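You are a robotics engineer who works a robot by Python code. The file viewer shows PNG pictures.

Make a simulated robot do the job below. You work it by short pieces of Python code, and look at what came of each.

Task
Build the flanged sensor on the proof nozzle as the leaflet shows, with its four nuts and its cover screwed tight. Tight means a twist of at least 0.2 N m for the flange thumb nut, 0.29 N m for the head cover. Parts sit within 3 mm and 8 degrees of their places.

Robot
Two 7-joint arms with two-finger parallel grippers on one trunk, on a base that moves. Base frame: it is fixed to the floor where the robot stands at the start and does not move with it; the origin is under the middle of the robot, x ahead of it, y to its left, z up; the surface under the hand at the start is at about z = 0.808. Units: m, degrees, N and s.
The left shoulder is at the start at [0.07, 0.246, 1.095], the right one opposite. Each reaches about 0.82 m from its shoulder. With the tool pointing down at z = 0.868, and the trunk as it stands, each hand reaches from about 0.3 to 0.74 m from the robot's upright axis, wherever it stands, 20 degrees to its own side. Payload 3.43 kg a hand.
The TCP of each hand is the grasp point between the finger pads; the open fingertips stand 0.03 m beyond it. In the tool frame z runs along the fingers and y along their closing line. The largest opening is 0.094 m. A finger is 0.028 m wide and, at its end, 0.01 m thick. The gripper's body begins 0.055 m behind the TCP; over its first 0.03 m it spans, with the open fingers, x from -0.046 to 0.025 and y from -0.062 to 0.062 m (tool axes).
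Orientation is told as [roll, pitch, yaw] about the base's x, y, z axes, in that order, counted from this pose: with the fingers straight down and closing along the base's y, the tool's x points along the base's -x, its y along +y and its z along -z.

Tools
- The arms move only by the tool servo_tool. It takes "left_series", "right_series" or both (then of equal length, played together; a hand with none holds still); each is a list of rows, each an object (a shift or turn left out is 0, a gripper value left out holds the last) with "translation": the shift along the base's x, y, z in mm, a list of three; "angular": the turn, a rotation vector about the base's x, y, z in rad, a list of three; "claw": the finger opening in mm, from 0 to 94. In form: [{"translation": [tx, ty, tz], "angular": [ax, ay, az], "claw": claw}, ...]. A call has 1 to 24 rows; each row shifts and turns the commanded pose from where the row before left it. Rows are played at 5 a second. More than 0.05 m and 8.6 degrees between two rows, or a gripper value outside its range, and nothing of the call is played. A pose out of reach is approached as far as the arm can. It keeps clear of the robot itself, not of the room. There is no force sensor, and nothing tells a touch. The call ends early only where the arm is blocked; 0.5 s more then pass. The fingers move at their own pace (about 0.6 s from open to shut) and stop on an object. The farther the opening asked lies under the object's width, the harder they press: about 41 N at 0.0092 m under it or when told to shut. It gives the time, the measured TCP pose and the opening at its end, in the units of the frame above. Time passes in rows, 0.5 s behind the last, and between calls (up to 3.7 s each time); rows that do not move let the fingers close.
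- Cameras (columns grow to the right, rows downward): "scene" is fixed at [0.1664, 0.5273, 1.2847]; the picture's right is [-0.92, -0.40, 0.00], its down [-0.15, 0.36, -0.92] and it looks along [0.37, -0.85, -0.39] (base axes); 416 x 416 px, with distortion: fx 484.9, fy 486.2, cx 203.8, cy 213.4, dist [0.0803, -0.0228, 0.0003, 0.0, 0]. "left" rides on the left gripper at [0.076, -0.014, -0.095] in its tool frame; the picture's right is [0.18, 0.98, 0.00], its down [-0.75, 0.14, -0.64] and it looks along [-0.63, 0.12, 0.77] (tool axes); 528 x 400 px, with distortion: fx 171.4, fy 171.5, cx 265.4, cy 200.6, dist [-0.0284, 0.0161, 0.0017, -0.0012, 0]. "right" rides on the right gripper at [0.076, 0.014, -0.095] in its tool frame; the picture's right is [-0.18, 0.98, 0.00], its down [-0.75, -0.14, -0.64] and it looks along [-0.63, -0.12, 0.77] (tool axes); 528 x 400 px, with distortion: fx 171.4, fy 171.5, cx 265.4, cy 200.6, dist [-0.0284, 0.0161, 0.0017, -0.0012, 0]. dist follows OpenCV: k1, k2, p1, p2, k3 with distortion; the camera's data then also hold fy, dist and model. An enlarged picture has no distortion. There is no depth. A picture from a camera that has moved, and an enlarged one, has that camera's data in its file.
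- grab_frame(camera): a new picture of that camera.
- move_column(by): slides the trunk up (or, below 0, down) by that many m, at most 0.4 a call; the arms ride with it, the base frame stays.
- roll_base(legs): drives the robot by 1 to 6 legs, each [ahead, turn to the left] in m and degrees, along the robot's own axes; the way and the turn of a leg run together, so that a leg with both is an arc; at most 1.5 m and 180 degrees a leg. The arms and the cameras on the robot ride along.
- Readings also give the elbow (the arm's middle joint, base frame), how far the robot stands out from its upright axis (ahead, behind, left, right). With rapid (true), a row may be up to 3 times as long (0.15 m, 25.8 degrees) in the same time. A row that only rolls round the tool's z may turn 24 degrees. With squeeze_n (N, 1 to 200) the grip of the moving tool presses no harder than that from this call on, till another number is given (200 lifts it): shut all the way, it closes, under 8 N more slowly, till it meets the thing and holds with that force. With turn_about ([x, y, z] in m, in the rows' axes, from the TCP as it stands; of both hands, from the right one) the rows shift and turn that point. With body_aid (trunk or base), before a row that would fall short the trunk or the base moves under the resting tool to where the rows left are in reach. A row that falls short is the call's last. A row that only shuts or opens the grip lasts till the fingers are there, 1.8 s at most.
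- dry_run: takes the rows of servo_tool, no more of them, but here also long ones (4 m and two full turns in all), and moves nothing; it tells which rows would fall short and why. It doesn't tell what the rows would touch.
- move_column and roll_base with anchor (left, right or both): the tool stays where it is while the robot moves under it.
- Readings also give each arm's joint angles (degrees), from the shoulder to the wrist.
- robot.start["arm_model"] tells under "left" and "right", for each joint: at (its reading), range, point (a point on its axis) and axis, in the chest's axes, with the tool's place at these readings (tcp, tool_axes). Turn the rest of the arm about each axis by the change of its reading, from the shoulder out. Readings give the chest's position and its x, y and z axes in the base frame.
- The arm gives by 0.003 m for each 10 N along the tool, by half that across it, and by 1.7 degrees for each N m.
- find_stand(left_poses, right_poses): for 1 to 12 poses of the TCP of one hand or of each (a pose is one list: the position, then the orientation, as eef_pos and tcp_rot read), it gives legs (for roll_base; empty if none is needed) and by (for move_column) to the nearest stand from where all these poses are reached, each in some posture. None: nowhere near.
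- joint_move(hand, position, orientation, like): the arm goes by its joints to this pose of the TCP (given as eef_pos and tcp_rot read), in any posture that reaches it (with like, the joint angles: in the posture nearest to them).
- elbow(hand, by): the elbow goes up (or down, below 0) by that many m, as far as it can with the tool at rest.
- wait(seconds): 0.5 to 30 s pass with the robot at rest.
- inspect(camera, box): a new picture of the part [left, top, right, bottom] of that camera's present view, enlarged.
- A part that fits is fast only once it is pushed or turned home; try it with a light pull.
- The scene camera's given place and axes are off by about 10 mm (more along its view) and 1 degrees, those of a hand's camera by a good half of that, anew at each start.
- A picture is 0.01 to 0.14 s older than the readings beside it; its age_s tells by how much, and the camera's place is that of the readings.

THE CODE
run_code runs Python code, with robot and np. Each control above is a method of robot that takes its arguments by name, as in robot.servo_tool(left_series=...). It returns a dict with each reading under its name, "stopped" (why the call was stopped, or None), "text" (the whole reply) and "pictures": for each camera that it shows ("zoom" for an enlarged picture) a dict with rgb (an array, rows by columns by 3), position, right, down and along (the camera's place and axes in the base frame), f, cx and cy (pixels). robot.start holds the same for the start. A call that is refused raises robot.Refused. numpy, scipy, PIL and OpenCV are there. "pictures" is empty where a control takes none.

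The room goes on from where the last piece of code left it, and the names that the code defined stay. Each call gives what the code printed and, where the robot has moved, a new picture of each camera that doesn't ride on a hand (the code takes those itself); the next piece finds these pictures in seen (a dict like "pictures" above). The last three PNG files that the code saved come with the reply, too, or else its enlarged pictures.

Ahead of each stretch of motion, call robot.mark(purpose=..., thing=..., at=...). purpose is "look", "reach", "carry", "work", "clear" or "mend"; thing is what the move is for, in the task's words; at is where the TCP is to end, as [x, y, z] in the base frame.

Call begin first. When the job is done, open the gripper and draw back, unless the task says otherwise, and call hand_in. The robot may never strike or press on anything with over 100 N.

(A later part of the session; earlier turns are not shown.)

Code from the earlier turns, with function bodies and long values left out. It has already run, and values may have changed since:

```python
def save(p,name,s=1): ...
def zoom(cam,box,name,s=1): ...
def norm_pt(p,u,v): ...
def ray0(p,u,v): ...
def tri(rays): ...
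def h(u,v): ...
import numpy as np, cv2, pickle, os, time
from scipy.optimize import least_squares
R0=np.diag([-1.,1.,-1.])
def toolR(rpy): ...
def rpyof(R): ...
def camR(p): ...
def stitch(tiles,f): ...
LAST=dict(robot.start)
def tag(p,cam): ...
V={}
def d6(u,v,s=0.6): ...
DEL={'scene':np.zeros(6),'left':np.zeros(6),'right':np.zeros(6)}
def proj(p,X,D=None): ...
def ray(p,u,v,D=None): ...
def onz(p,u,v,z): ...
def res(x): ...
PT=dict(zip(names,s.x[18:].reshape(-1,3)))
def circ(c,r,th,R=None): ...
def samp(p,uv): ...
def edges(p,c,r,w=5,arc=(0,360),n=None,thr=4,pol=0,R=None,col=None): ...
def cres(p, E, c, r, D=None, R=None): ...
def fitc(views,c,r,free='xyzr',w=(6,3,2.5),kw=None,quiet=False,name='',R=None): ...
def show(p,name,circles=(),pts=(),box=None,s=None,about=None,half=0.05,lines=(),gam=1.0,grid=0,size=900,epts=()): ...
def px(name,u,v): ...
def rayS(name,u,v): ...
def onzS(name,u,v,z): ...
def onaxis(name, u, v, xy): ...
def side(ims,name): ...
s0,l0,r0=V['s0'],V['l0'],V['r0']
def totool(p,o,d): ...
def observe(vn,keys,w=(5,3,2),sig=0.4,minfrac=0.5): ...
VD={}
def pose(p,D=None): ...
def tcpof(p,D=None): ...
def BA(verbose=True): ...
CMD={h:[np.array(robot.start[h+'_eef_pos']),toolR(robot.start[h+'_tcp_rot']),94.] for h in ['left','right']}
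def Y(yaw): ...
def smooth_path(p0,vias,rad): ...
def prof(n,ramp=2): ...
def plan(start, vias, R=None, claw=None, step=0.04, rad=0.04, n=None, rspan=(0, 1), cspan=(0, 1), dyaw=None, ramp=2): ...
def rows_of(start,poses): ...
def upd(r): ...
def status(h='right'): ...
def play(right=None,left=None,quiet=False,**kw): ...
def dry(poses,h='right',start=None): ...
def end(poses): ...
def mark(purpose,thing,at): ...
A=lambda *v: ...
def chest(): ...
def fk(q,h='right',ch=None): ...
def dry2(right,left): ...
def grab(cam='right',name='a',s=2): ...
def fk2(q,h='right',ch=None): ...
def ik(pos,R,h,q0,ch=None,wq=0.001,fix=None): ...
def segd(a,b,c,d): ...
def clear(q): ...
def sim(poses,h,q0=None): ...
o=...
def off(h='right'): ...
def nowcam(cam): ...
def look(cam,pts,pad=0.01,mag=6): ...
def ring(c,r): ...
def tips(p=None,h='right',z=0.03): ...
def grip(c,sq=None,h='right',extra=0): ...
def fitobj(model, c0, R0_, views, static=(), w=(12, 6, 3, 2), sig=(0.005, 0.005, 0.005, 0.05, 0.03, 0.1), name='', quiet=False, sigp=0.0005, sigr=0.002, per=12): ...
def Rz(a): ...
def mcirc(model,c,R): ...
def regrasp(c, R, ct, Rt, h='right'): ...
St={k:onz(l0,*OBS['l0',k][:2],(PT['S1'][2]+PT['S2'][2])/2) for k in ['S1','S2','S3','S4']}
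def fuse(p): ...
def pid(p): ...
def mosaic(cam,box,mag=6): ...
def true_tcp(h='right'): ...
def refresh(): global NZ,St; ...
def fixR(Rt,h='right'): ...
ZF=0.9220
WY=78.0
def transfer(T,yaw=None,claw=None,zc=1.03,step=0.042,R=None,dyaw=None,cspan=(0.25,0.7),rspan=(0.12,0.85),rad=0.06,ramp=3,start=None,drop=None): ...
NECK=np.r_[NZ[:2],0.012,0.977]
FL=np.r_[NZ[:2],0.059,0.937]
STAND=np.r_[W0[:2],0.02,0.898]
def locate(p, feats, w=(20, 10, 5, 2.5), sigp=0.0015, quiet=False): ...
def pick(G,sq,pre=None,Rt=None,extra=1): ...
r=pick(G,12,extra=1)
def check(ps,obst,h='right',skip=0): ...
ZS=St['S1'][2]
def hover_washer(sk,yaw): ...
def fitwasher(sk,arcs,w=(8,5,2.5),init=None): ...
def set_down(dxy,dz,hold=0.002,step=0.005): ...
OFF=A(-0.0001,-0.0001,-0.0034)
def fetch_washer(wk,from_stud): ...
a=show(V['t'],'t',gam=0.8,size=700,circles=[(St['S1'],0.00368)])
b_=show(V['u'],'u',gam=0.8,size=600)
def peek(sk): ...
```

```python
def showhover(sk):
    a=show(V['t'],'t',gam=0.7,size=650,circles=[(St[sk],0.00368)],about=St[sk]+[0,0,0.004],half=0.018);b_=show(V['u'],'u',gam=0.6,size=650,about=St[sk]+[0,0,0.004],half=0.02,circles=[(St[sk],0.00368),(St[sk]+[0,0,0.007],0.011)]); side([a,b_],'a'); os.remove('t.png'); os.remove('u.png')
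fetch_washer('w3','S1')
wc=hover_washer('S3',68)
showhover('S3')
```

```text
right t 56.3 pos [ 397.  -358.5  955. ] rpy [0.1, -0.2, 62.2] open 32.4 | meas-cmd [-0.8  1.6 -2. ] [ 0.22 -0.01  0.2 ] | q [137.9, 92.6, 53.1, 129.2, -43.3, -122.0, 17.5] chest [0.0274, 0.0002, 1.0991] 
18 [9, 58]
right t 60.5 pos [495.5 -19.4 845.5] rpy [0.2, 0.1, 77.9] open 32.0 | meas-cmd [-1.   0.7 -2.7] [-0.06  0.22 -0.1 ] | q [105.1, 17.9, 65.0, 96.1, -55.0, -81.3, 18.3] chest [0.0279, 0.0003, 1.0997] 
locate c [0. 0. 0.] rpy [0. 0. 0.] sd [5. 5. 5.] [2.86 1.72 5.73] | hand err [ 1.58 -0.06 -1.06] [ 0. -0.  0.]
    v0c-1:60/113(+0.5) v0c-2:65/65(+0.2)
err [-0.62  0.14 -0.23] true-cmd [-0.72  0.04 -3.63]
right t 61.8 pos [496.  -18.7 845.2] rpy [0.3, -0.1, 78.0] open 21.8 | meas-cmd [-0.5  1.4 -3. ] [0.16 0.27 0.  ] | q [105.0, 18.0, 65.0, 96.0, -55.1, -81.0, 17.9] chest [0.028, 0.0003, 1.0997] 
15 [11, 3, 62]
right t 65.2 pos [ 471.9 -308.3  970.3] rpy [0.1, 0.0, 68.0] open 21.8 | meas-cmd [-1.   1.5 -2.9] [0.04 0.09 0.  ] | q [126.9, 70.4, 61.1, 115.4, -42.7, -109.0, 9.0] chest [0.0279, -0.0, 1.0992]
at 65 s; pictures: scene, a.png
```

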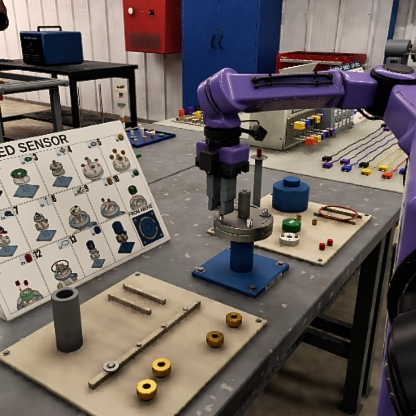

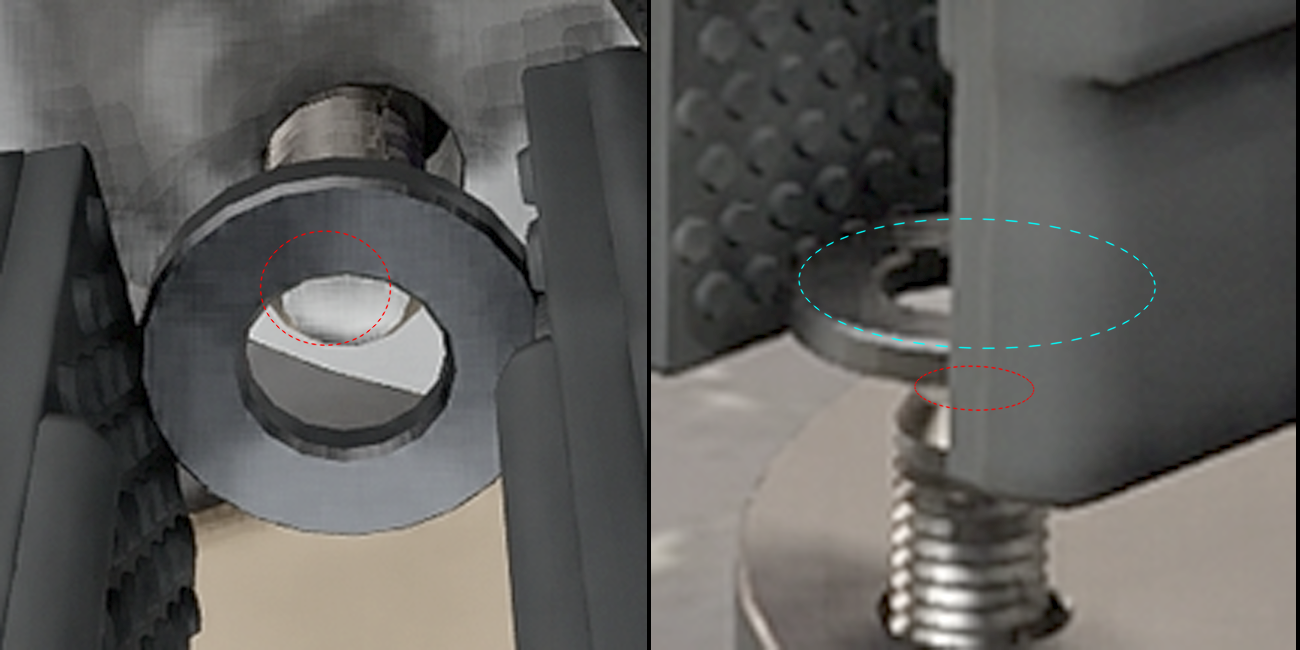

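```python
def relman(X0,ref_t,part_t,part_u):
    p=V['t']; VD[pid(p)]=A(0,0,-0.0007,0,0,0); X=onzS('t',*ref_t,X0[2]); VD[pid(p)]=np.r_[X0-X+[0,0,-0.0007],0,0,0]
    c,e=tri([rayS('t',*part_t),rayS('u',*part_u)]); t,Rt=true_tcp()
    print('rel',np.round((c-X0)*1000,2),'miss',e,'in hand',np.round(Rt.T@(c-t)*1000,2),'true-cmd',np.round((t-CMD['right'][0])*1000,2),'true-eef',np.round((t-LAST['right_eef_pos'])*1000,2)); return c-X0
d=relman(St['S3'],(346,284),(347,363),(971-654,283))
assert np.linalg.norm(d[:2])<0.003
mark('carry','washer',np.r_[St['S3'][:2],ZF+0.031])
set_down(-d[:2],d[2]+ZS-0.9280,hold=0.002)
peek('S3')
```

```text
rel [0.34 0.65 7.15] miss [np.float64(0.0), np.float64(0.0)] in hand [-0.07 -0.07 26.19] true-cmd [ 0.21  0.47 -3.06] true-eef [ 1.23 -1.03 -0.14]
right t 66.8 pos [ 471.1 -308.3  955.1] rpy [0.1, 0.0, 68.0] open 21.8 | meas-cmd [-1.5  2.2 -2.2] [0.04 0.09 0.  ] | q [125.5, 71.0, 60.3, 116.2, -45.4, -106.6, 8.0] chest [0.0279, 0.0001, 1.0992]
at 67 s; pictures: scene, a.png
```

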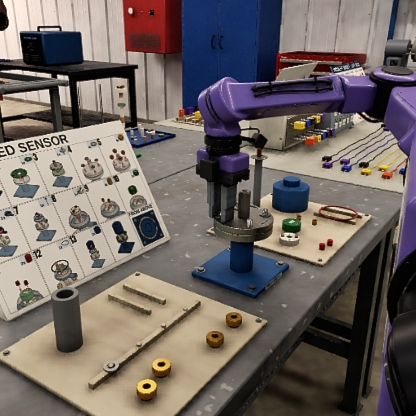

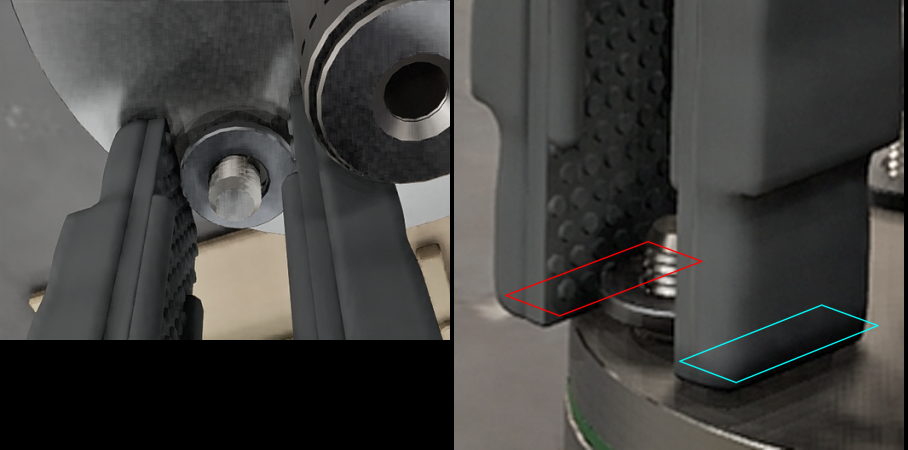

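```python
fetch_washer('w4','S3')
wc=hover_washer('S2',100)
showhover('S2')
```

```text
right t 67.4 pos [ 471.6 -308.3  955.3] rpy [0.0, 0.0, 68.0] open 31.9 | meas-cmd [-1.   2.2 -2. ] [0. 0. 0.] | q [125.4, 70.9, 60.3, 116.1, -45.5, -106.5, 7.9] chest [0.028, 0.0001, 1.0992] 
16 [10, 49]
right t 71.1 pos [506.3  40.6 846.8] rpy [0.2, 0.0, 78.1] open 31.9 | meas-cmd [-2.7  1.9 -1.4] [0.04 0.2  0.1 ] | q [103.3, 6.6, 66.5, 84.1, -51.3, -82.6, 18.0] chest [0.0287, 0.0005, 1.0977] 
locate c [0. 0. 0.] rpy [0. 0. 0.] sd [5. 5. 5.] [2.86 1.72 5.73] | hand err [ 2.12 -0.68 -1.47] [-0. -0.  0.]
    v0c-1:67/111(+0.3) v0c-2:57/63(+0.3)
err [-0.85  0.99  0.19] true-cmd [-0.95  0.89 -3.21]
right t 72.2 pos [508.3  39.6 845.1] rpy [0.5, -0.1, 78.1] open 22.2 | meas-cmd [-1.6  1.9 -2.9] [0.2  0.47 0.1 ] | q [103.1, 6.7, 66.5, 83.9, -51.0, -82.7, 17.5] chest [0.0287, 0.0004, 1.0977] 
17 [16, 3, 52]
right t 76.3 pos [ 409.6 -293.8  971. ] rpy [0.1, 0.0, 100.1] open 22.2 | meas-cmd [-1.   2.8 -2.2] [-0.02  0.1   0.1 ] | q [121.7, 80.0, 70.2, 129.5, -40.9, -116.0, -12.5] chest [0.0276, 0.0, 1.1004]
at 76 s; pictures: scene, a.png
```

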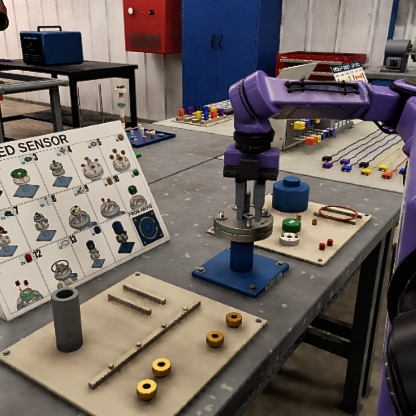

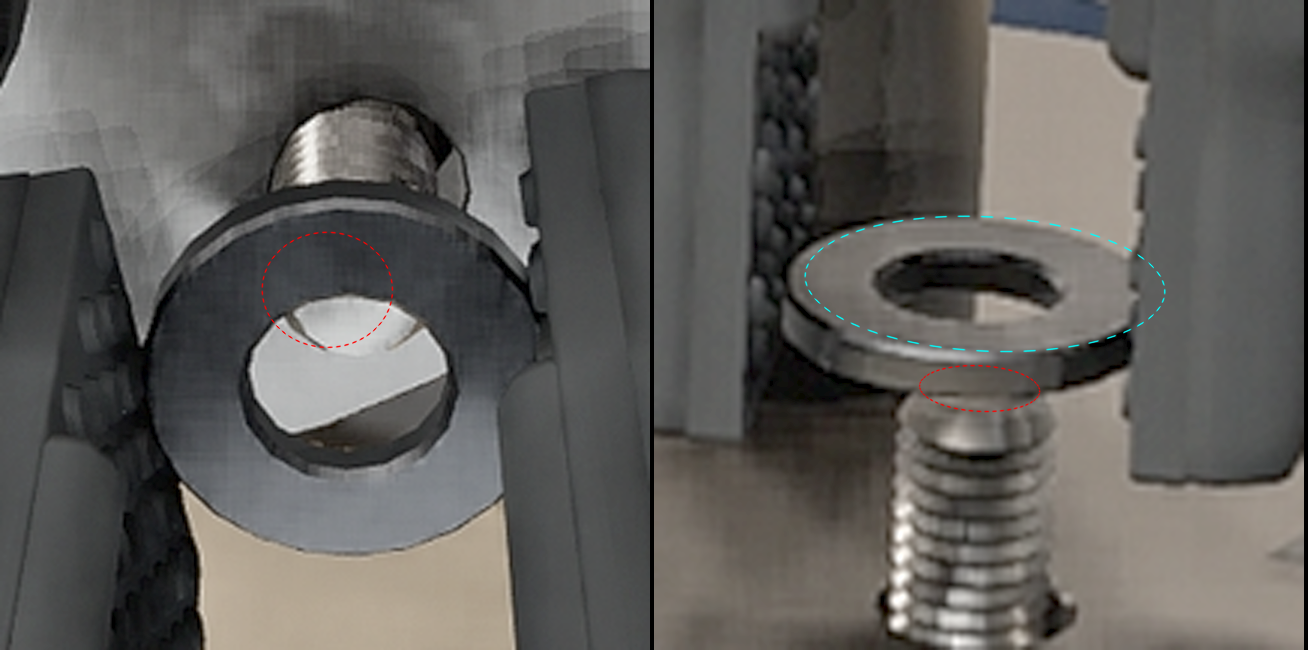

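```python
d=relman(St['S2'],(355,298),(349,381),(969-654,286))
assert np.linalg.norm(d[:2])<0.003
mark('carry','washer',np.r_[St['S2'][:2],ZF+0.031])
set_down(-d[:2],d[2]+ZS-0.9278,hold=0.002)
peek('S2')
print(r['text'][-700:])
print([l for l in robot.dry_run(right_series=[{'translation':[0,0,1]}])['text'].split('\n')])
show(s0,'b',about=PT['nut4']-[0,0,0.008],half=0.022,gam=0.5,size=500,circles=[(PT['nut4'],0.0125),(PT['nut4']-[0,0,0.012],0.013),(PT['nut4']-[0,0,0.018],0.0095)])
```

```text
rel [0.49 1.1  7.08] miss [np.float64(0.1), np.float64(0.1)] in hand [ 0.38 -0.21 25.77] true-cmd [ 0.17  1.31 -3.56] true-eef [ 1.18 -1.46 -1.34]
right t 77.7 pos [ 408.2 -296.7  954.8] rpy [0.1, 0.0, 100.1] open 22.2 | meas-cmd [-1.9  1.  -2.3] [-0.02  0.1   0.1 ] | q [120.1, 80.9, 69.2, 130.2, -44.3, -113.6, -14.0] chest [0.0276, -0.0001, 1.1005] 
.4512, 0.9299]
left_tcp_rot: [-0.3, -0.1, -0.2]
left_opening: 0.0941
left_joint angles: [148.4, 94.4, 38.6, 112.5, -51.0, -118.7, 59.9]
left_elbow: [0.0865, 0.5386, 1.0784]
right_eef_pos: [0.4712, -0.1358, 0.8451]
right_tcp_rot: [0.3, -0.1, 78.3]
right_opening: 0.0218
right_joint angles: [105.5, 42.1, 64.1, 113.3, -62.0, -84.1, 14.1]
right_elbow: [0.2982, -0.4224, 1.1467]
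right joints allow a turn about the tool's z of: [230.0, -190.0]
trunk travel left (down, up): [-0.675, 0.165]
robot x, y, heading: [0.0006, -0.0018, 0.0]
stands out: [0.526, 0.271, 0.6, 0.494]
chest position: [0.028, -0.0007, 1.0998]
chest axes: [[0.9997, -0.0006, -0.0252], [0.0006, 1.0, -0.0001], [0.0252, 0.0001, 0.9997]]
['every row is in reach']
at 78 s; pictures: scene, a.png, b.png
```

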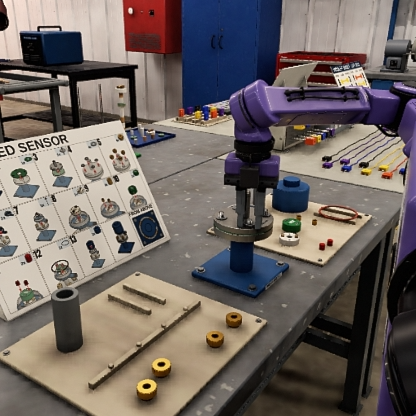

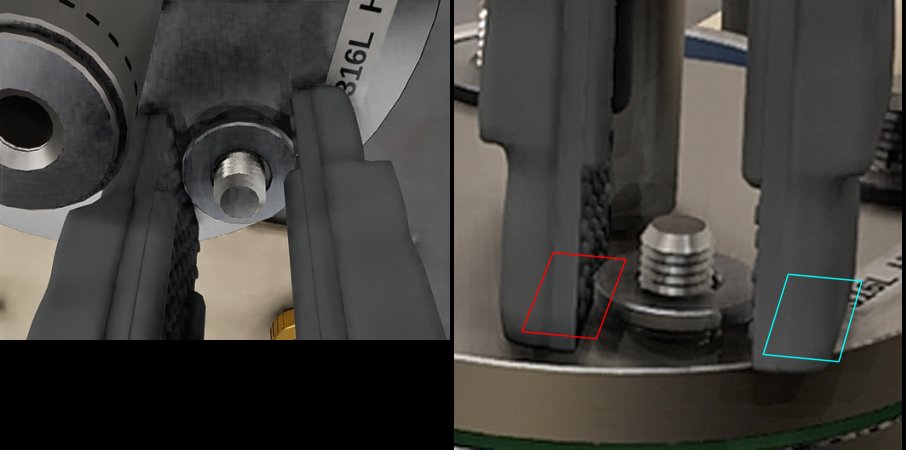

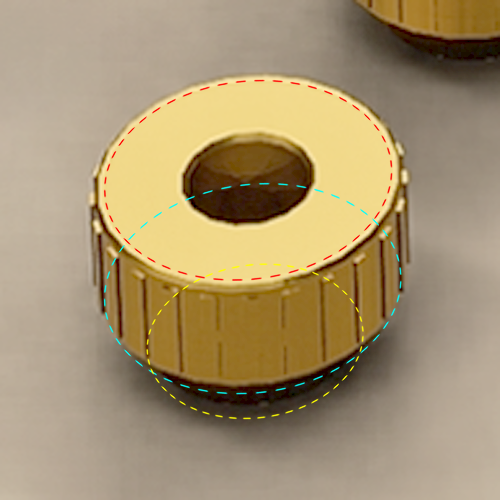

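```python
def cyaw(h='right'): return rpyof(CMD[h][1])[2]
YW=100.0   # unwrapped commanded yaw of the right hand
mark('clear','washer',CMD['right'][0]+OFF+[0,0,0.07])
grip(36)
G=np.r_[PT['nut1'][:2],0.8452]
OFFG=A(0.0,-0.0005,-0.0034)
ps=transfer(G-OFFG,250,None,zc=1.02,rad=[0.02,0.08],dyaw=150,rspan=(0.13,0.97)); print(len(ps),check(ps,[NECK,STAND])); dry(ps)
o=sim(ps,'right'); print(np.round(o[-1][0]))
```

```text
right t 78.3 pos [ 408.  -296.3  954.8] rpy [0.0, 0.1, 100.1] open 36.0 | meas-cmd [-2.1  1.4 -2.3] [-0.1  -0.02  0.1 ] | q [120.1, 80.8, 69.1, 130.2, -44.5, -113.5, -14.0] chest [0.0272, 0.0002, 1.1005] 
25 [14, 217]
Traceback (most recent call last):
  File "code53", line 8, in <module>
    ps=transfer(G-OFFG,250,None,zc=1.02,rad=[0.02,0.08],dyaw=150,rspan=(0.13,0.97)); print(len(ps),check(ps,[NECK,STAND])); dry(ps)
                                                                                                                            ~~~^^^^
Refused: the rows must be a list of 1 to 24 entries
at 78 s; pictures: scene
```

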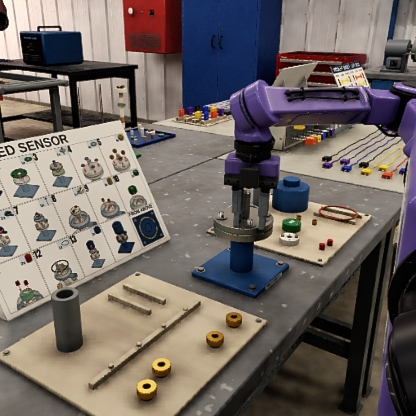

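```python
ps=transfer(G-OFFG,250,None,zc=1.02,rad=[0.02,0.08],dyaw=150,rspan=(0.10,0.97),ramp=2); print(len(ps),check(ps,[NECK,STAND]))
ps[-1]=ps[-1]
txt=robot.dry_run(right_series=rows_of(CMD['right'],ps))['text']; print(txt); assert 'every row' in txt
mark('reach','flange thumb nut',G); r=play(ps); YW=250.0
print([l for l in r['text'].split('\n') if 'allow' in l])
V['t']=look('right',ring(PT['nut1'],0.016),0.002)
locate(V['t'],[(PT['nut1'],0.00575,dict(pol=1))],w=(40,20,10,5,3),sigp=0.0012)
t,Rt=true_tcp(); print('err',np.round((t-G)*1000,2),'true-cmd',np.round((t-CMD['right'][0])*1000,2),'true-eef',np.round((t-LAST['right_eef_pos'])*1000,2))
V['u']=look('scene',[PT['nut1']],0.02)
cs=[(PT['nut1'],0.00575),(PT['nut1'],0.013)]
a=show(V['t'],'',circles=cs,lines=tips(),gam=0.8,size=600);b_=show(V['u'],'',circles=cs,lines=tips(),gam=0.8,size=600,about=PT['nut1'],half=0.04); side([a,b_],'a')
```

```text
23 [14, 217]
every row is in reach
right t 83.4 pos [ 383.8 -141.5  847.8] rpy [0.0, -0.3, -109.8] open 36.1 | meas-cmd [-0.4  0.9 -0.8] [-0.28  0.1   0.2 ] | q [78.6, 53.6, 90.7, 132.0, -68.1, -106.9, -137.5] chest [0.0276, 0.0, 1.1001] 
["right joints allow a turn about the tool's z of: [360.0, -30.0]"]
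locate c [0. 0. 0.] rpy [0. 0. 0.] sd [5. 5. 5.] [2.86 1.72 5.73] | hand err [ 0.52  1.2  -1.33] [ 0. -0.  0.]
    v0c-1:81/81(+0.0)
err [0.21 2.28 0.13] true-cmd [ 0.21  1.78 -3.27] true-eef [ 0.57  0.88 -2.47]
at 83 s; pictures: scene, a.png
```

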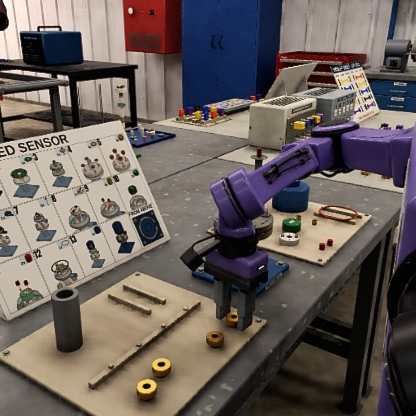

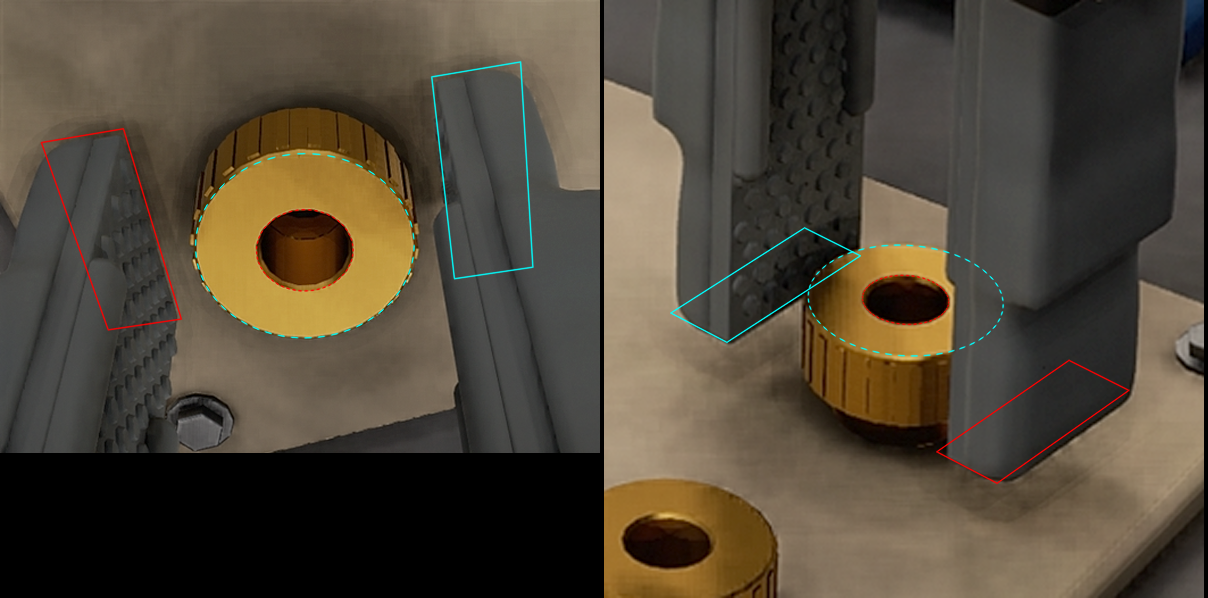

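```python
mark('reach','flange thumb nut',G)
pick(G+[0.0004,0,0],25)
print(LAST['right_opening']); assert 0.025<LAST['right_opening']<0.029
OFF=A(0.0,0.0012,-0.0033)
def hover_nut(sk,yaw=None):
    T=np.r_[St[sk][:2],ZS+0.005+0.018+0.023]
    ps=transfer(T-OFF,yaw,zc=1.04,rad=[0.08,0.035]); ck=check(ps,[NECK,FL,STAND]); print(len(ps),ck); assert min(ck)>2
    mark('carry','flange thumb nut',np.r_[St[sk][:2],0.9425+0.023]); r=play(ps); print([l for l in r['text'].split('\n') if 'allow' in l])
    t,Rt=true_tcp(); nc=t+Rt@A(0,0,0.023)
    V['t']=look('right',np.r_[ring(nc,0.016),ring(St[sk]-[0,0,0.012],0.014)],0.002,mag=6); V['u']=look('scene',[nc,St[sk]],0.02)
    a=show(V['t'],'t',gam=0.7,size=650,circles=[(St[sk],0.00368),(St[sk]*[1,1,0]+[0,0,0.9245],0.011)],about=St[sk]+[0,0,0.010],half=0.026);b_=show(V['u'],'u',gam=0.6,size=650,about=St[sk]+[0,0,0.010],half=0.026,circles=[(St[sk],0.00368),(St[sk]+[0,0,0.023],0.013)]); side([a,b_],'a'); os.remove('t.png'); os.remove('u.png')
hover_nut('S4',270); YW=270.0
```

```text
right t 84.4 pos [ 383.4 -143.2  846.4] rpy [-0.2, -0.1, -110.0] open 25.8 | meas-cmd [-0.9  1.5 -2.1] [-0.03  0.22 -0.  ] | q [78.6, 54.1, 90.7, 132.0, -68.1, -106.6, -138.1] chest [0.0277, 0.0, 1.1] 
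0.0258
14 [8, 16, 219]
right t 88.5 pos [ 459.3 -371.3  990.9] rpy [-0.4, -0.3, -90.8] open 25.8 | meas-cmd [-0.4  2.1  4.8] [-0.3  0.4 -0.8] | q [51.2, 73.3, 149.1, 113.7, -31.2, -148.8, -174.1] chest [0.0281, -0.0009, 1.0992] 
["right joints allow a turn about the tool's z of: [360.0, 0.0]"]
at 89 s; pictures: scene, a.png
```

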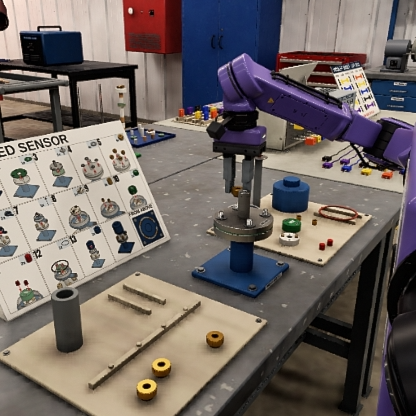

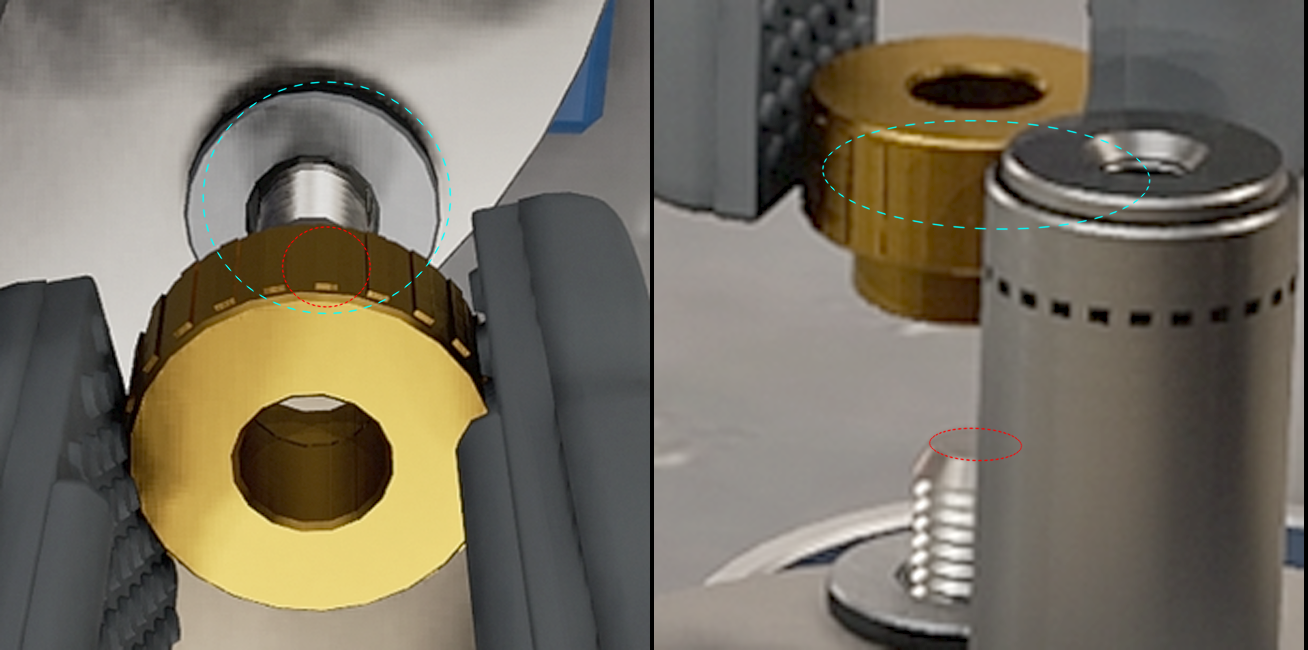

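```python
def looknut(sk,z=0.023):
    t,Rt=true_tcp(); nc=t+Rt@A(0,0,0.023)
    V['t']=look('right',np.r_[ring(nc,0.016),ring(St[sk]-[0,0,0.012],0.014)],0.002,mag=6); V['u']=look('scene',[nc,St[sk]],0.02)
    a=show(V['t'],'t',gam=0.7,size=650,circles=[(St[sk],0.00368),(St[sk]*[1,1,0]+[0,0,0.9245],0.011)],about=St[sk]+[0,0,0.010],half=0.026);b_=show(V['u'],'u',gam=0.6,size=650,about=St[sk]+[0,0,0.010],half=0.026,circles=[(St[sk],0.00368),(St[sk]+[0,0,z],0.013)]); side([a,b_],'a'); os.remove('t.png'); os.remove('u.png')
mark('carry','flange thumb nut',np.r_[St['S4'][:2],0.9655])
r=play(plan(CMD['right'],[CMD['right'][0]-[0,0,0.001]],R=Y(248))); YW=248.0
print([l for l in r['text'].split('\n') if 'allow' in l or 'elbow' in l])
looknut('S4')
```

```text
right t 90.5 pos [ 458.8 -372.3  987.9] rpy [-0.2, -0.3, -112.0] open 25.8 | meas-cmd [-0.9  1.1  2.8] [-0.2  0.3 -0. ] | q [63.2, 77.5, 134.8, 113.8, -35.3, -139.0, -160.5] chest [0.0276, 0.001, 1.0953] 
['left_elbow: [0.0873, 0.5345, 1.0771]', 'right_elbow: [0.1551, -0.5271, 1.0733]', "right joints allow a turn about the tool's z of: [340.0, -20.0]"]
at 90 s; pictures: scene, a.png
```

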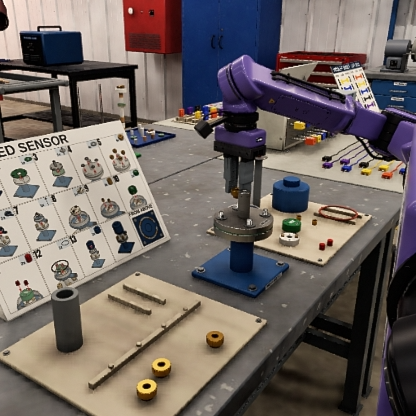

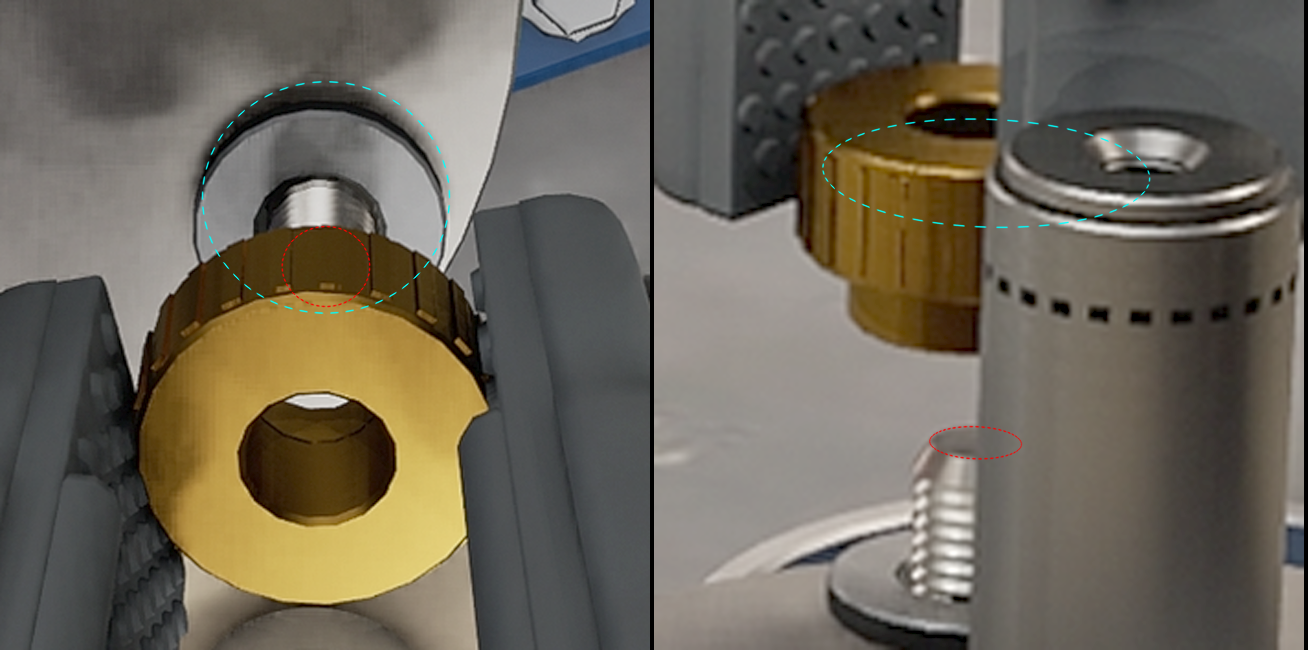

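```python
def studviews(excl):
    out=[]
    for k in St:
        if k not in excl: out.append((k,look('right',[St[k]],0.006)))
    return out
sv=studviews(['S4'])
side([show(p,'',about=St[k],half=0.012,circles=[(St[k],0.00368)],size=350,gam=0.8) for k,p in sv],'a')
```

```text
at 90 s; pictures: a.png
```

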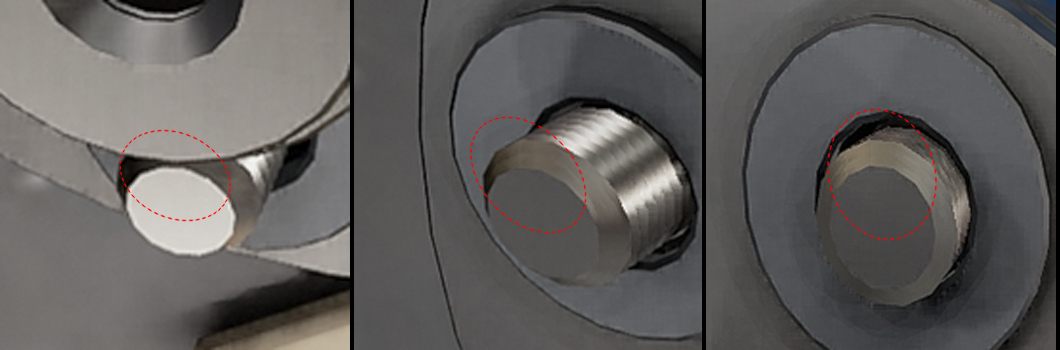

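```python
def pnp(obs,sigp=0.003,sigr=0.0015,sig=0.7):
    # obs: (picture, world point, (u,v)); all pictures from one hand pose
    k=pid(obs[0][0])
    def f(x):
        D={**DEL,**VD,k:x}; return np.concatenate([(proj(p,X,D)[0]-uv)/sig for p,X,uv in obs]+[x[:3]/sigp,x[3:]/sigr])
    s=least_squares(f,np.zeros(6),x_scale=1e-3); VD[k]=s.x
    t,Rt=tcpof(obs[0][0]); print('hand err',np.round(s.x[:3]*1000,2),np.round(np.degrees(s.x[3:]),2),'res',np.round(s.fun[:-6]*sig,1),'true-cmd',np.round((t-CMD['right'][0])*1000,2),'true-eef',np.round((t-LAST['right_eef_pos'])*1000,2))
obs=[]
for (k,p),uv in zip(sv,[(180,211),(535-354,213),(881-708,229)]):
    show(p,'',about=St[k],half=0.012,size=350); obs.append((p,St[k],px('',*uv)))
pnp(obs,sig=1.5)
obs=[]
for k,p in sv:
    x,_=fitc([p],St[k],0.00368,'xyr',w=(4,3,2),name=k); obs.append((p,St[k],proj(p,x[:3])[0]))
pnp(obs)
def nutfit(sk,arc=(-70,40)):
    t,Rt=true_tcp(); nc=t+Rt@A(0,0,0.023)
    x,_=fitc([V['t']],nc,0.00575,'xyr',w=(20,8,4,2.5),kw=[dict(pol=1)],name='hole'); o,d=ray(V['t'],*proj(V['t'],x[:3])[0])
    c=o+(x[:3]-o)*0.00575/x[3]; print('by size',np.round((c-St[sk])*1000,2),'| by grip',np.round((x[:3]-St[sk])*1000,2),'in hand',np.round(Rt.T@(x[:3]-t)*1000,2))
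    c=x[:3]; Rn=Rt@R0.T
    cs=[(c,0.00575,Rn),(c,0.013,Rn),(c+Rn@A(0,0,-0.0175),0.0095,Rn),(St[sk],0.00368)]
    a=show(V['t'],'t',gam=0.7,size=500,circles=cs,about=c-[0,0,0.01],half=0.026);b_=show(V['u'],'u',gam=0.6,size=650,about=c-[0,0,0.013],half=0.026,circles=cs); side([a,b_],'a'); os.remove('t.png'); os.remove('u.png')
    return c
c=nutfit('S4')
```

```text
hand err [2.02 2.14 0.08] [0.   0.01 0.05] res [-1.6 -0.7  1.1  3.   0.2 -2.3] true-cmd [1.56 3.37 3.16] true-eef [2.45 2.23 0.37]
S1 [ 397.55 -359.33  936.81    3.65] [(41, 41, 0.1)]
S2 [ 410.4  -297.18  936.81    3.78] [(41, 48, 0.44)]
S3 [ 472.83 -310.19  936.81    3.63] [(52, 52, 0.2)]
hand err [1.98 2.49 0.26] [-0.02 -0.01 -0.05] res [ 0.4  0.5 -0.1 -1.  -0.2  0.5] true-cmd [1.52 3.73 3.34] true-eef [2.41 2.58 0.55]
hole [ 460.68 -370.18  965.45    5.79] [(83, 83, 0.2)]
by size [ 1.27  2.51 29.46] | by grip [ 0.98  2.07 28.64] in hand [-0.51 -0.25 23.  ]
at 90 s; pictures: a.png
```

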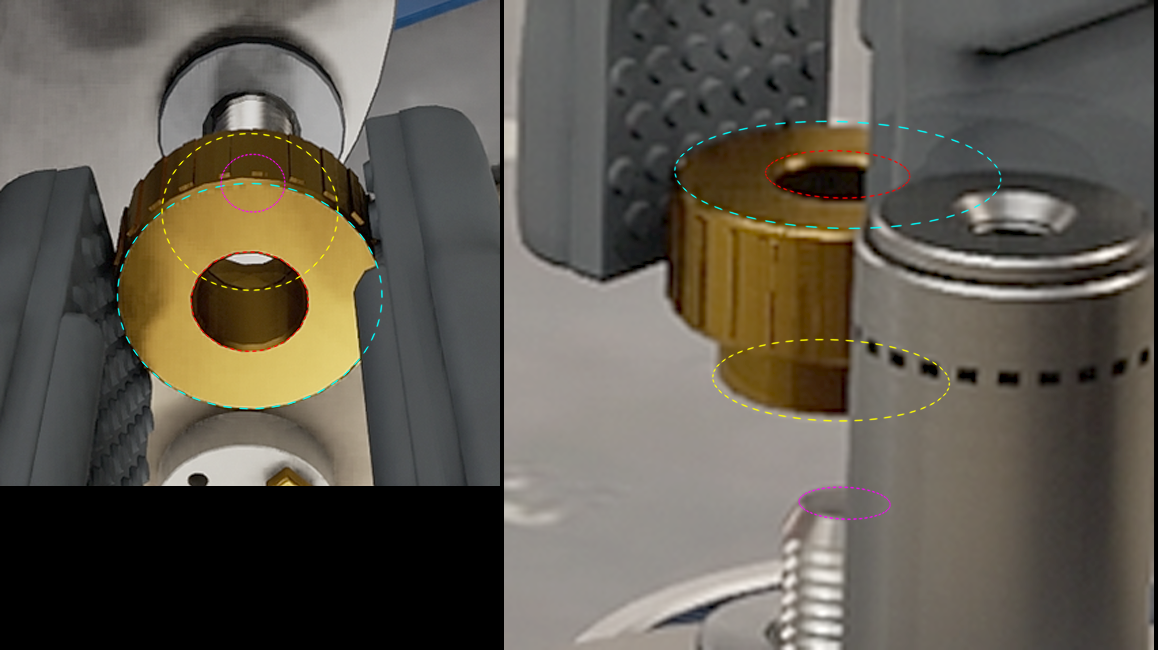

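```python
KIN=[]
def logkin(tag=''):
    t,Rt=true_tcp(); KIN.append(dict(q=LAST['right_joint angles'],true=t,eef=np.array(LAST['right_eef_pos']),cmd=CMD['right'][0].copy(),R=Rt,tag=tag))
logkin('S4 hover')
d=c-St['S4']
mark('carry','flange thumb nut',np.r_[St['S4'][:2],0.9645])
p0=CMD['right'][0]
p1=plan(CMD['right'],[p0+np.r_[-d[:2],-0.008]],R=fixR(Y(248)),n=3); p2=plan(end(p1),[p0+np.r_[-d[:2],-0.0165]],step=0.003)
r=play(p1+p2)
def nutz(sk,name='a',size=500,zg=None):
    V['u']=look('scene',[St[sk]+[0,0,0.005]],0.02)
    cs=[(St[sk]+[0,0,z],0.013) for z in ([zg] if zg is not None else [])]
    return show(V['u'],name,gam=0.6,size=size,about=St[sk]+[0,0,0.005],half=0.026,circles=cs)
a=nutz('S4','',zg=d[2]-0.0165-0.0003)
V['t']=look('right',ring(St['S4']+[0,0,0.005],0.016),0.002); b_=show(V['t'],'',gam=0.7,size=600); side([a,b_],'a')
```

```text
right t 92.6 pos [ 459.6 -373.2  972. ] rpy [-0.2, -0.2, -112.1] open 25.8 | meas-cmd [0.9 2.3 3.4] [-0.33  0.53 -0.22] | q [66.2, 79.9, 127.9, 114.7, -40.9, -130.8, -166.8] chest [0.0282, -0.0012, 1.0984]
at 93 s; pictures: scene, a.png
```

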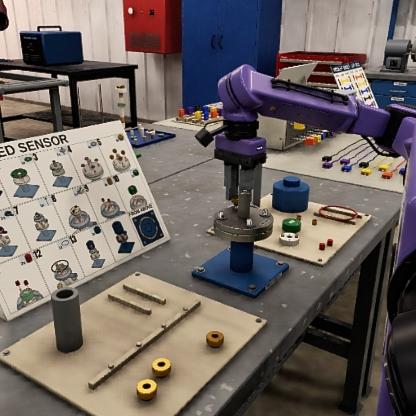

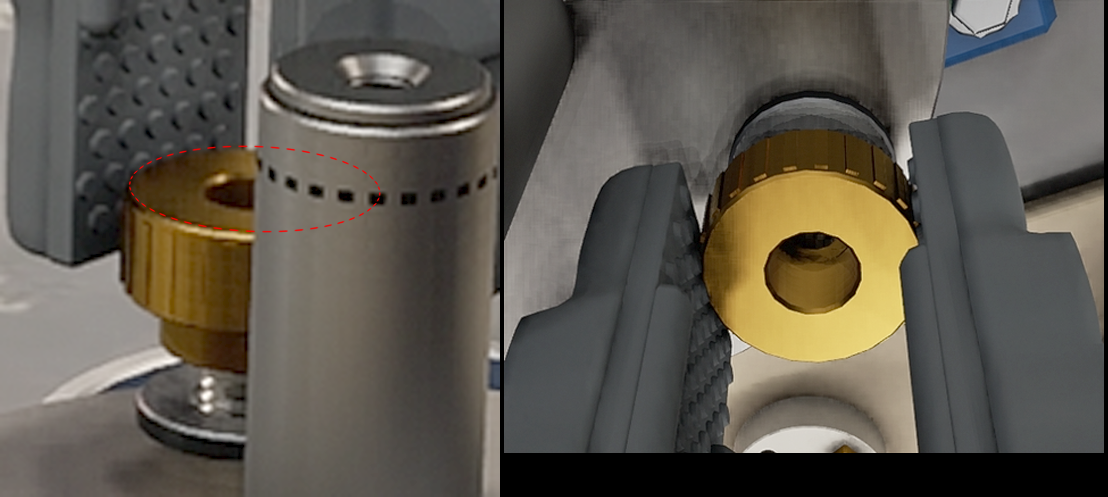

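```python
p0=CMD['right'][0]
r=play(plan(CMD['right'],[p0+[-0.0006,-0.0002,-0.0068]],step=0.003))
def nuttop(sk,zg,arc=(-60,60),quiet=False):
    # height of the nut's top face from the scene picture, with the nut taken on the stud's axis
    x,_=fitc([V['u']],St[sk]+[0,0,zg],0.00575,'z',w=(7,4,2.5),kw=[dict(pol=1,arc=arc)],quiet=True); return x[2]-ZS
a=nutz('S4','',zg=0.0046,size=600); print(nuttop('S4',0.006,(-30,90)))
side([a],'a')
```

```text
right t 93.5 pos [ 459.4 -373.1  971.8] rpy [0.4, -0.2, -112.2] open 25.8 | meas-cmd [ 1.3  2.6 10. ] [-0.55 -0.02 -0.32] | q [65.9, 80.1, 128.0, 114.9, -41.8, -129.9, -167.5] chest [0.0264, 0.0014, 1.0999] 
0.0046659867085859785
at 94 s; pictures: scene, a.png
```

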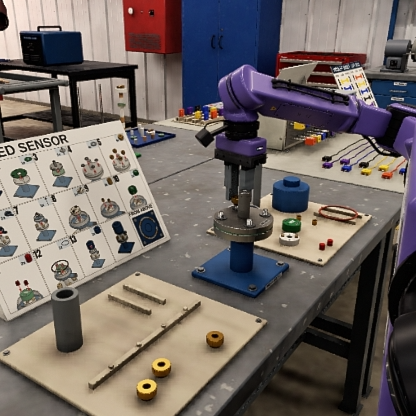

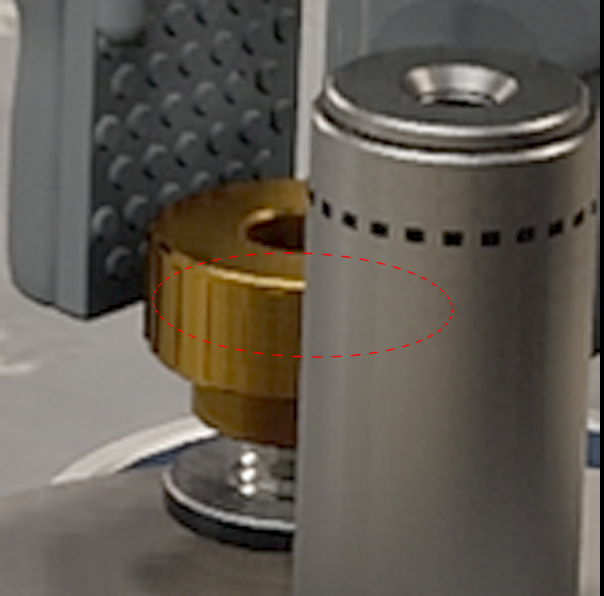

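```python
def turn_rows(start,deg,step=20,ramp=1):
    # clockwise from above for deg>0, purely about the tool's z
    p,R,c=start
    for n in range(1,60):
        S=prof(n,ramp)
        if np.diff(np.r_[0,S]).max()*abs(deg)<=step+1e-6: break
    return [(p,R@Rz(deg*s),c) for s in S]
mark('work','flange thumb nut',np.r_[St['S4'][:2],0.9645])
p1=[(CMD['right'][0]+[0.0003,0.0001,0.004],CMD['right'][1],0)]
r=play(p1+turn_rows(p1[-1],140,step=16)); YW-=140
a=nutz('S4','',zg=0.0113,size=600)
V['t']=look('right',ring(St['S4']+[0,0,0.005],0.016),0.002); b_=show(V['t'],'',gam=0.7,size=600); side([a,b_],'a')
```

```text
right t 96.3 pos [ 457.3 -371.8  970.7] rpy [-0.3, -0.2, 108.3] open 25.8 | meas-cmd [-1.1  3.8  4.9] [0.07 0.05 0.18] | q [84.8, 81.8, 108.0, 115.0, -42.2, -124.8, -31.2] chest [0.0275, 0.0009, 1.0967]
at 96 s; pictures: scene, a.png
```

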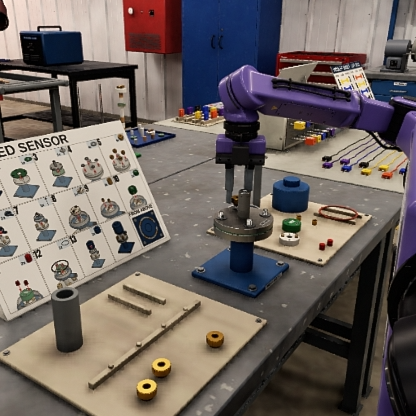

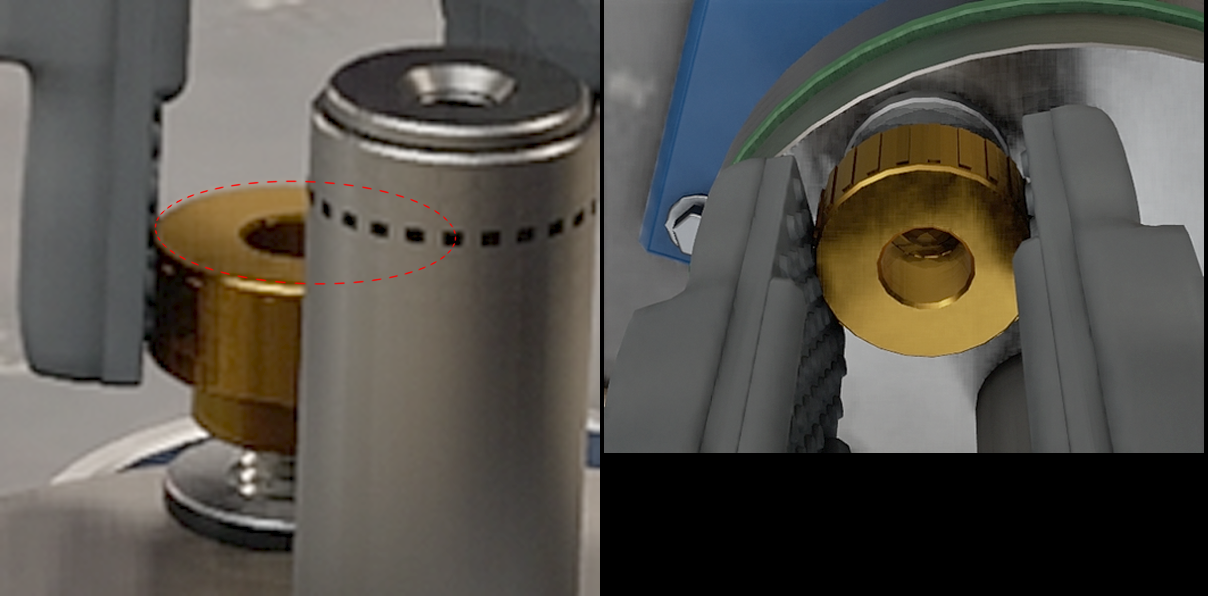

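```python
r=play(turn_rows(CMD['right'],190,step=22)); YW-=190
print([l for l in r['text'].split('\n') if 'allow' in l or 'elbow' in l])
def nuth(sk,zg):
    V['u']=look('scene',[St[sk]+[0,0,0.003]],0.018)
    return show(V['u'],'',gam=0.6,size=600,about=St[sk]+[0,0,0.0],half=0.022,circles=[(St[sk]+[0,0,zg],0.013),(St[sk]+[0,0,zg-0.0165],0.009)])
a=nuth('S4',0.0099)
V['t']=look('right',ring(St['S4']+[0,0,0.005],0.016),0.002); b_=show(V['t'],'',gam=0.7,size=600); side([a,b_],'a')
```

```text
right t 98.9 pos [ 458.  -373.6  969.7] rpy [0.2, 0.0, -81.7] open 25.8 | meas-cmd [-0.4  2.   3.9] [-0.19  0.08  0.18] | q [97.7, 82.3, 93.5, 115.0, -43.2, -121.7, 156.7] chest [0.0282, -0.0003, 1.1001] 
['left_elbow: [0.0879, 0.5356, 1.0791]', 'right_elbow: [0.1364, -0.5285, 1.1075]', "right joints allow a turn about the tool's z of: [20.0, -340.0]"]
at 99 s; pictures: scene, a.png
```

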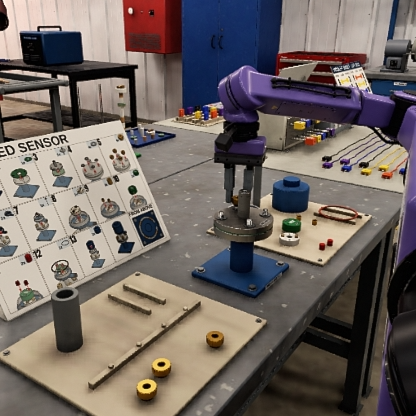

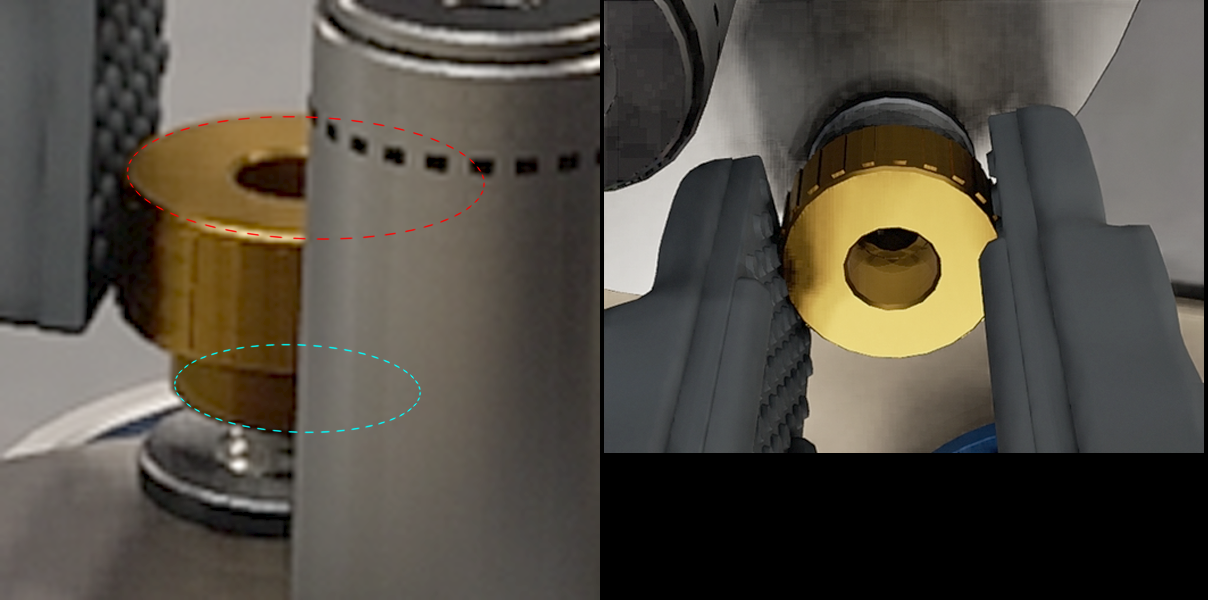

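```python
def nut_in_hand(zt=0.023):
    t,Rt=true_tcp(); nc=t+Rt@A(0,0,zt)
    V['t']=look('right',ring(nc,0.0145),0.001)
    x,_=fitc([V['t']],nc,0.00575,'xyr',w=(30,14,6,3,2),kw=[dict(pol=1)],quiet=True)
    x2,E=fitc([V['t']],x[:3],0.0131*x[3]/0.00577,'xyr',w=(6,3,2),kw=[dict(pol=-1)],quiet=True)
    o=pose(V['t'])[0]; c1=o+(x[:3]-o)*0.00577/x[3]; c2=o+(x[:3]-o)*RN/x2[3]
    print('   nut in hand: fixed z',np.round(Rt.T@(x[:3]-t)*1000,2),'by hole',np.round(Rt.T@(c1-t)*1000,2),'by rim',np.round(Rt.T@(c2-t)*1000,2),'r',round(x[3]*1000,3),round(x2[3]*1000,3),len(E[0]))
    return Rt.T@(0.5*(c1+c2)-t)
RN=0.0131
nut_in_hand()
def rewind(deg,lift,down,claw=32):
    p,R,_=CMD['right']; ps=[(p+[0,0,0.0008],R,claw),(p+[0,0,lift*0.6],R,claw),(p+[0,0,lift],R,claw)]
    ps+=turn_rows(ps[-1],-deg,step=23.5,ramp=0); R=ps[-1][1]
    ps+=[(p+[0,0,lift*0.35-down*0.65],R,claw),(p+[0,0,-down],R,claw)]
    return play(ps)
mark('work','flange thumb nut',np.r_[St['S4'][:2],0.9645])
r=rewind(330,0.0125,0.0); YW+=330
print([l for l in r['text'].split('\n') if 'allow' in l or 'elbow' in l])
v=nut_in_hand()
a=nuth('S4',0.0099); b_=show(V['t'],'',gam=0.7,size=600); side([a,b_],'a')
```

```text
nut in hand: fixed z [-0.69 -0.25 23.  ] by hole [-0.45 -0.21 22.63] by rim [-1.38 -0.38 24.11] r 5.789 12.976 95
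right t 103.8 pos [ 458.5 -372.5  968.3] rpy [-0.3, 0.1, -111.9] open 31.8 | meas-cmd [0.1 3.1 2.5] [-0.01  0.51 -0.02] | q [67.4, 80.2, 126.3, 114.8, -41.4, -129.6, -168.0] chest [0.0279, -0.0005, 1.098] 
['left_elbow: [0.0869, 0.5365, 1.081]', 'right_elbow: [0.1453, -0.5271, 1.082]', "right joints allow a turn about the tool's z of: [350.0, -10.0]"]
   nut in hand: fixed z [-1.35 -0.44 23.  ] by hole [-0.44 -0.27 21.56] by rim [-1.46 -0.46 23.17] r 5.842 13.081 116
at 104 s; pictures: scene, a.png
```

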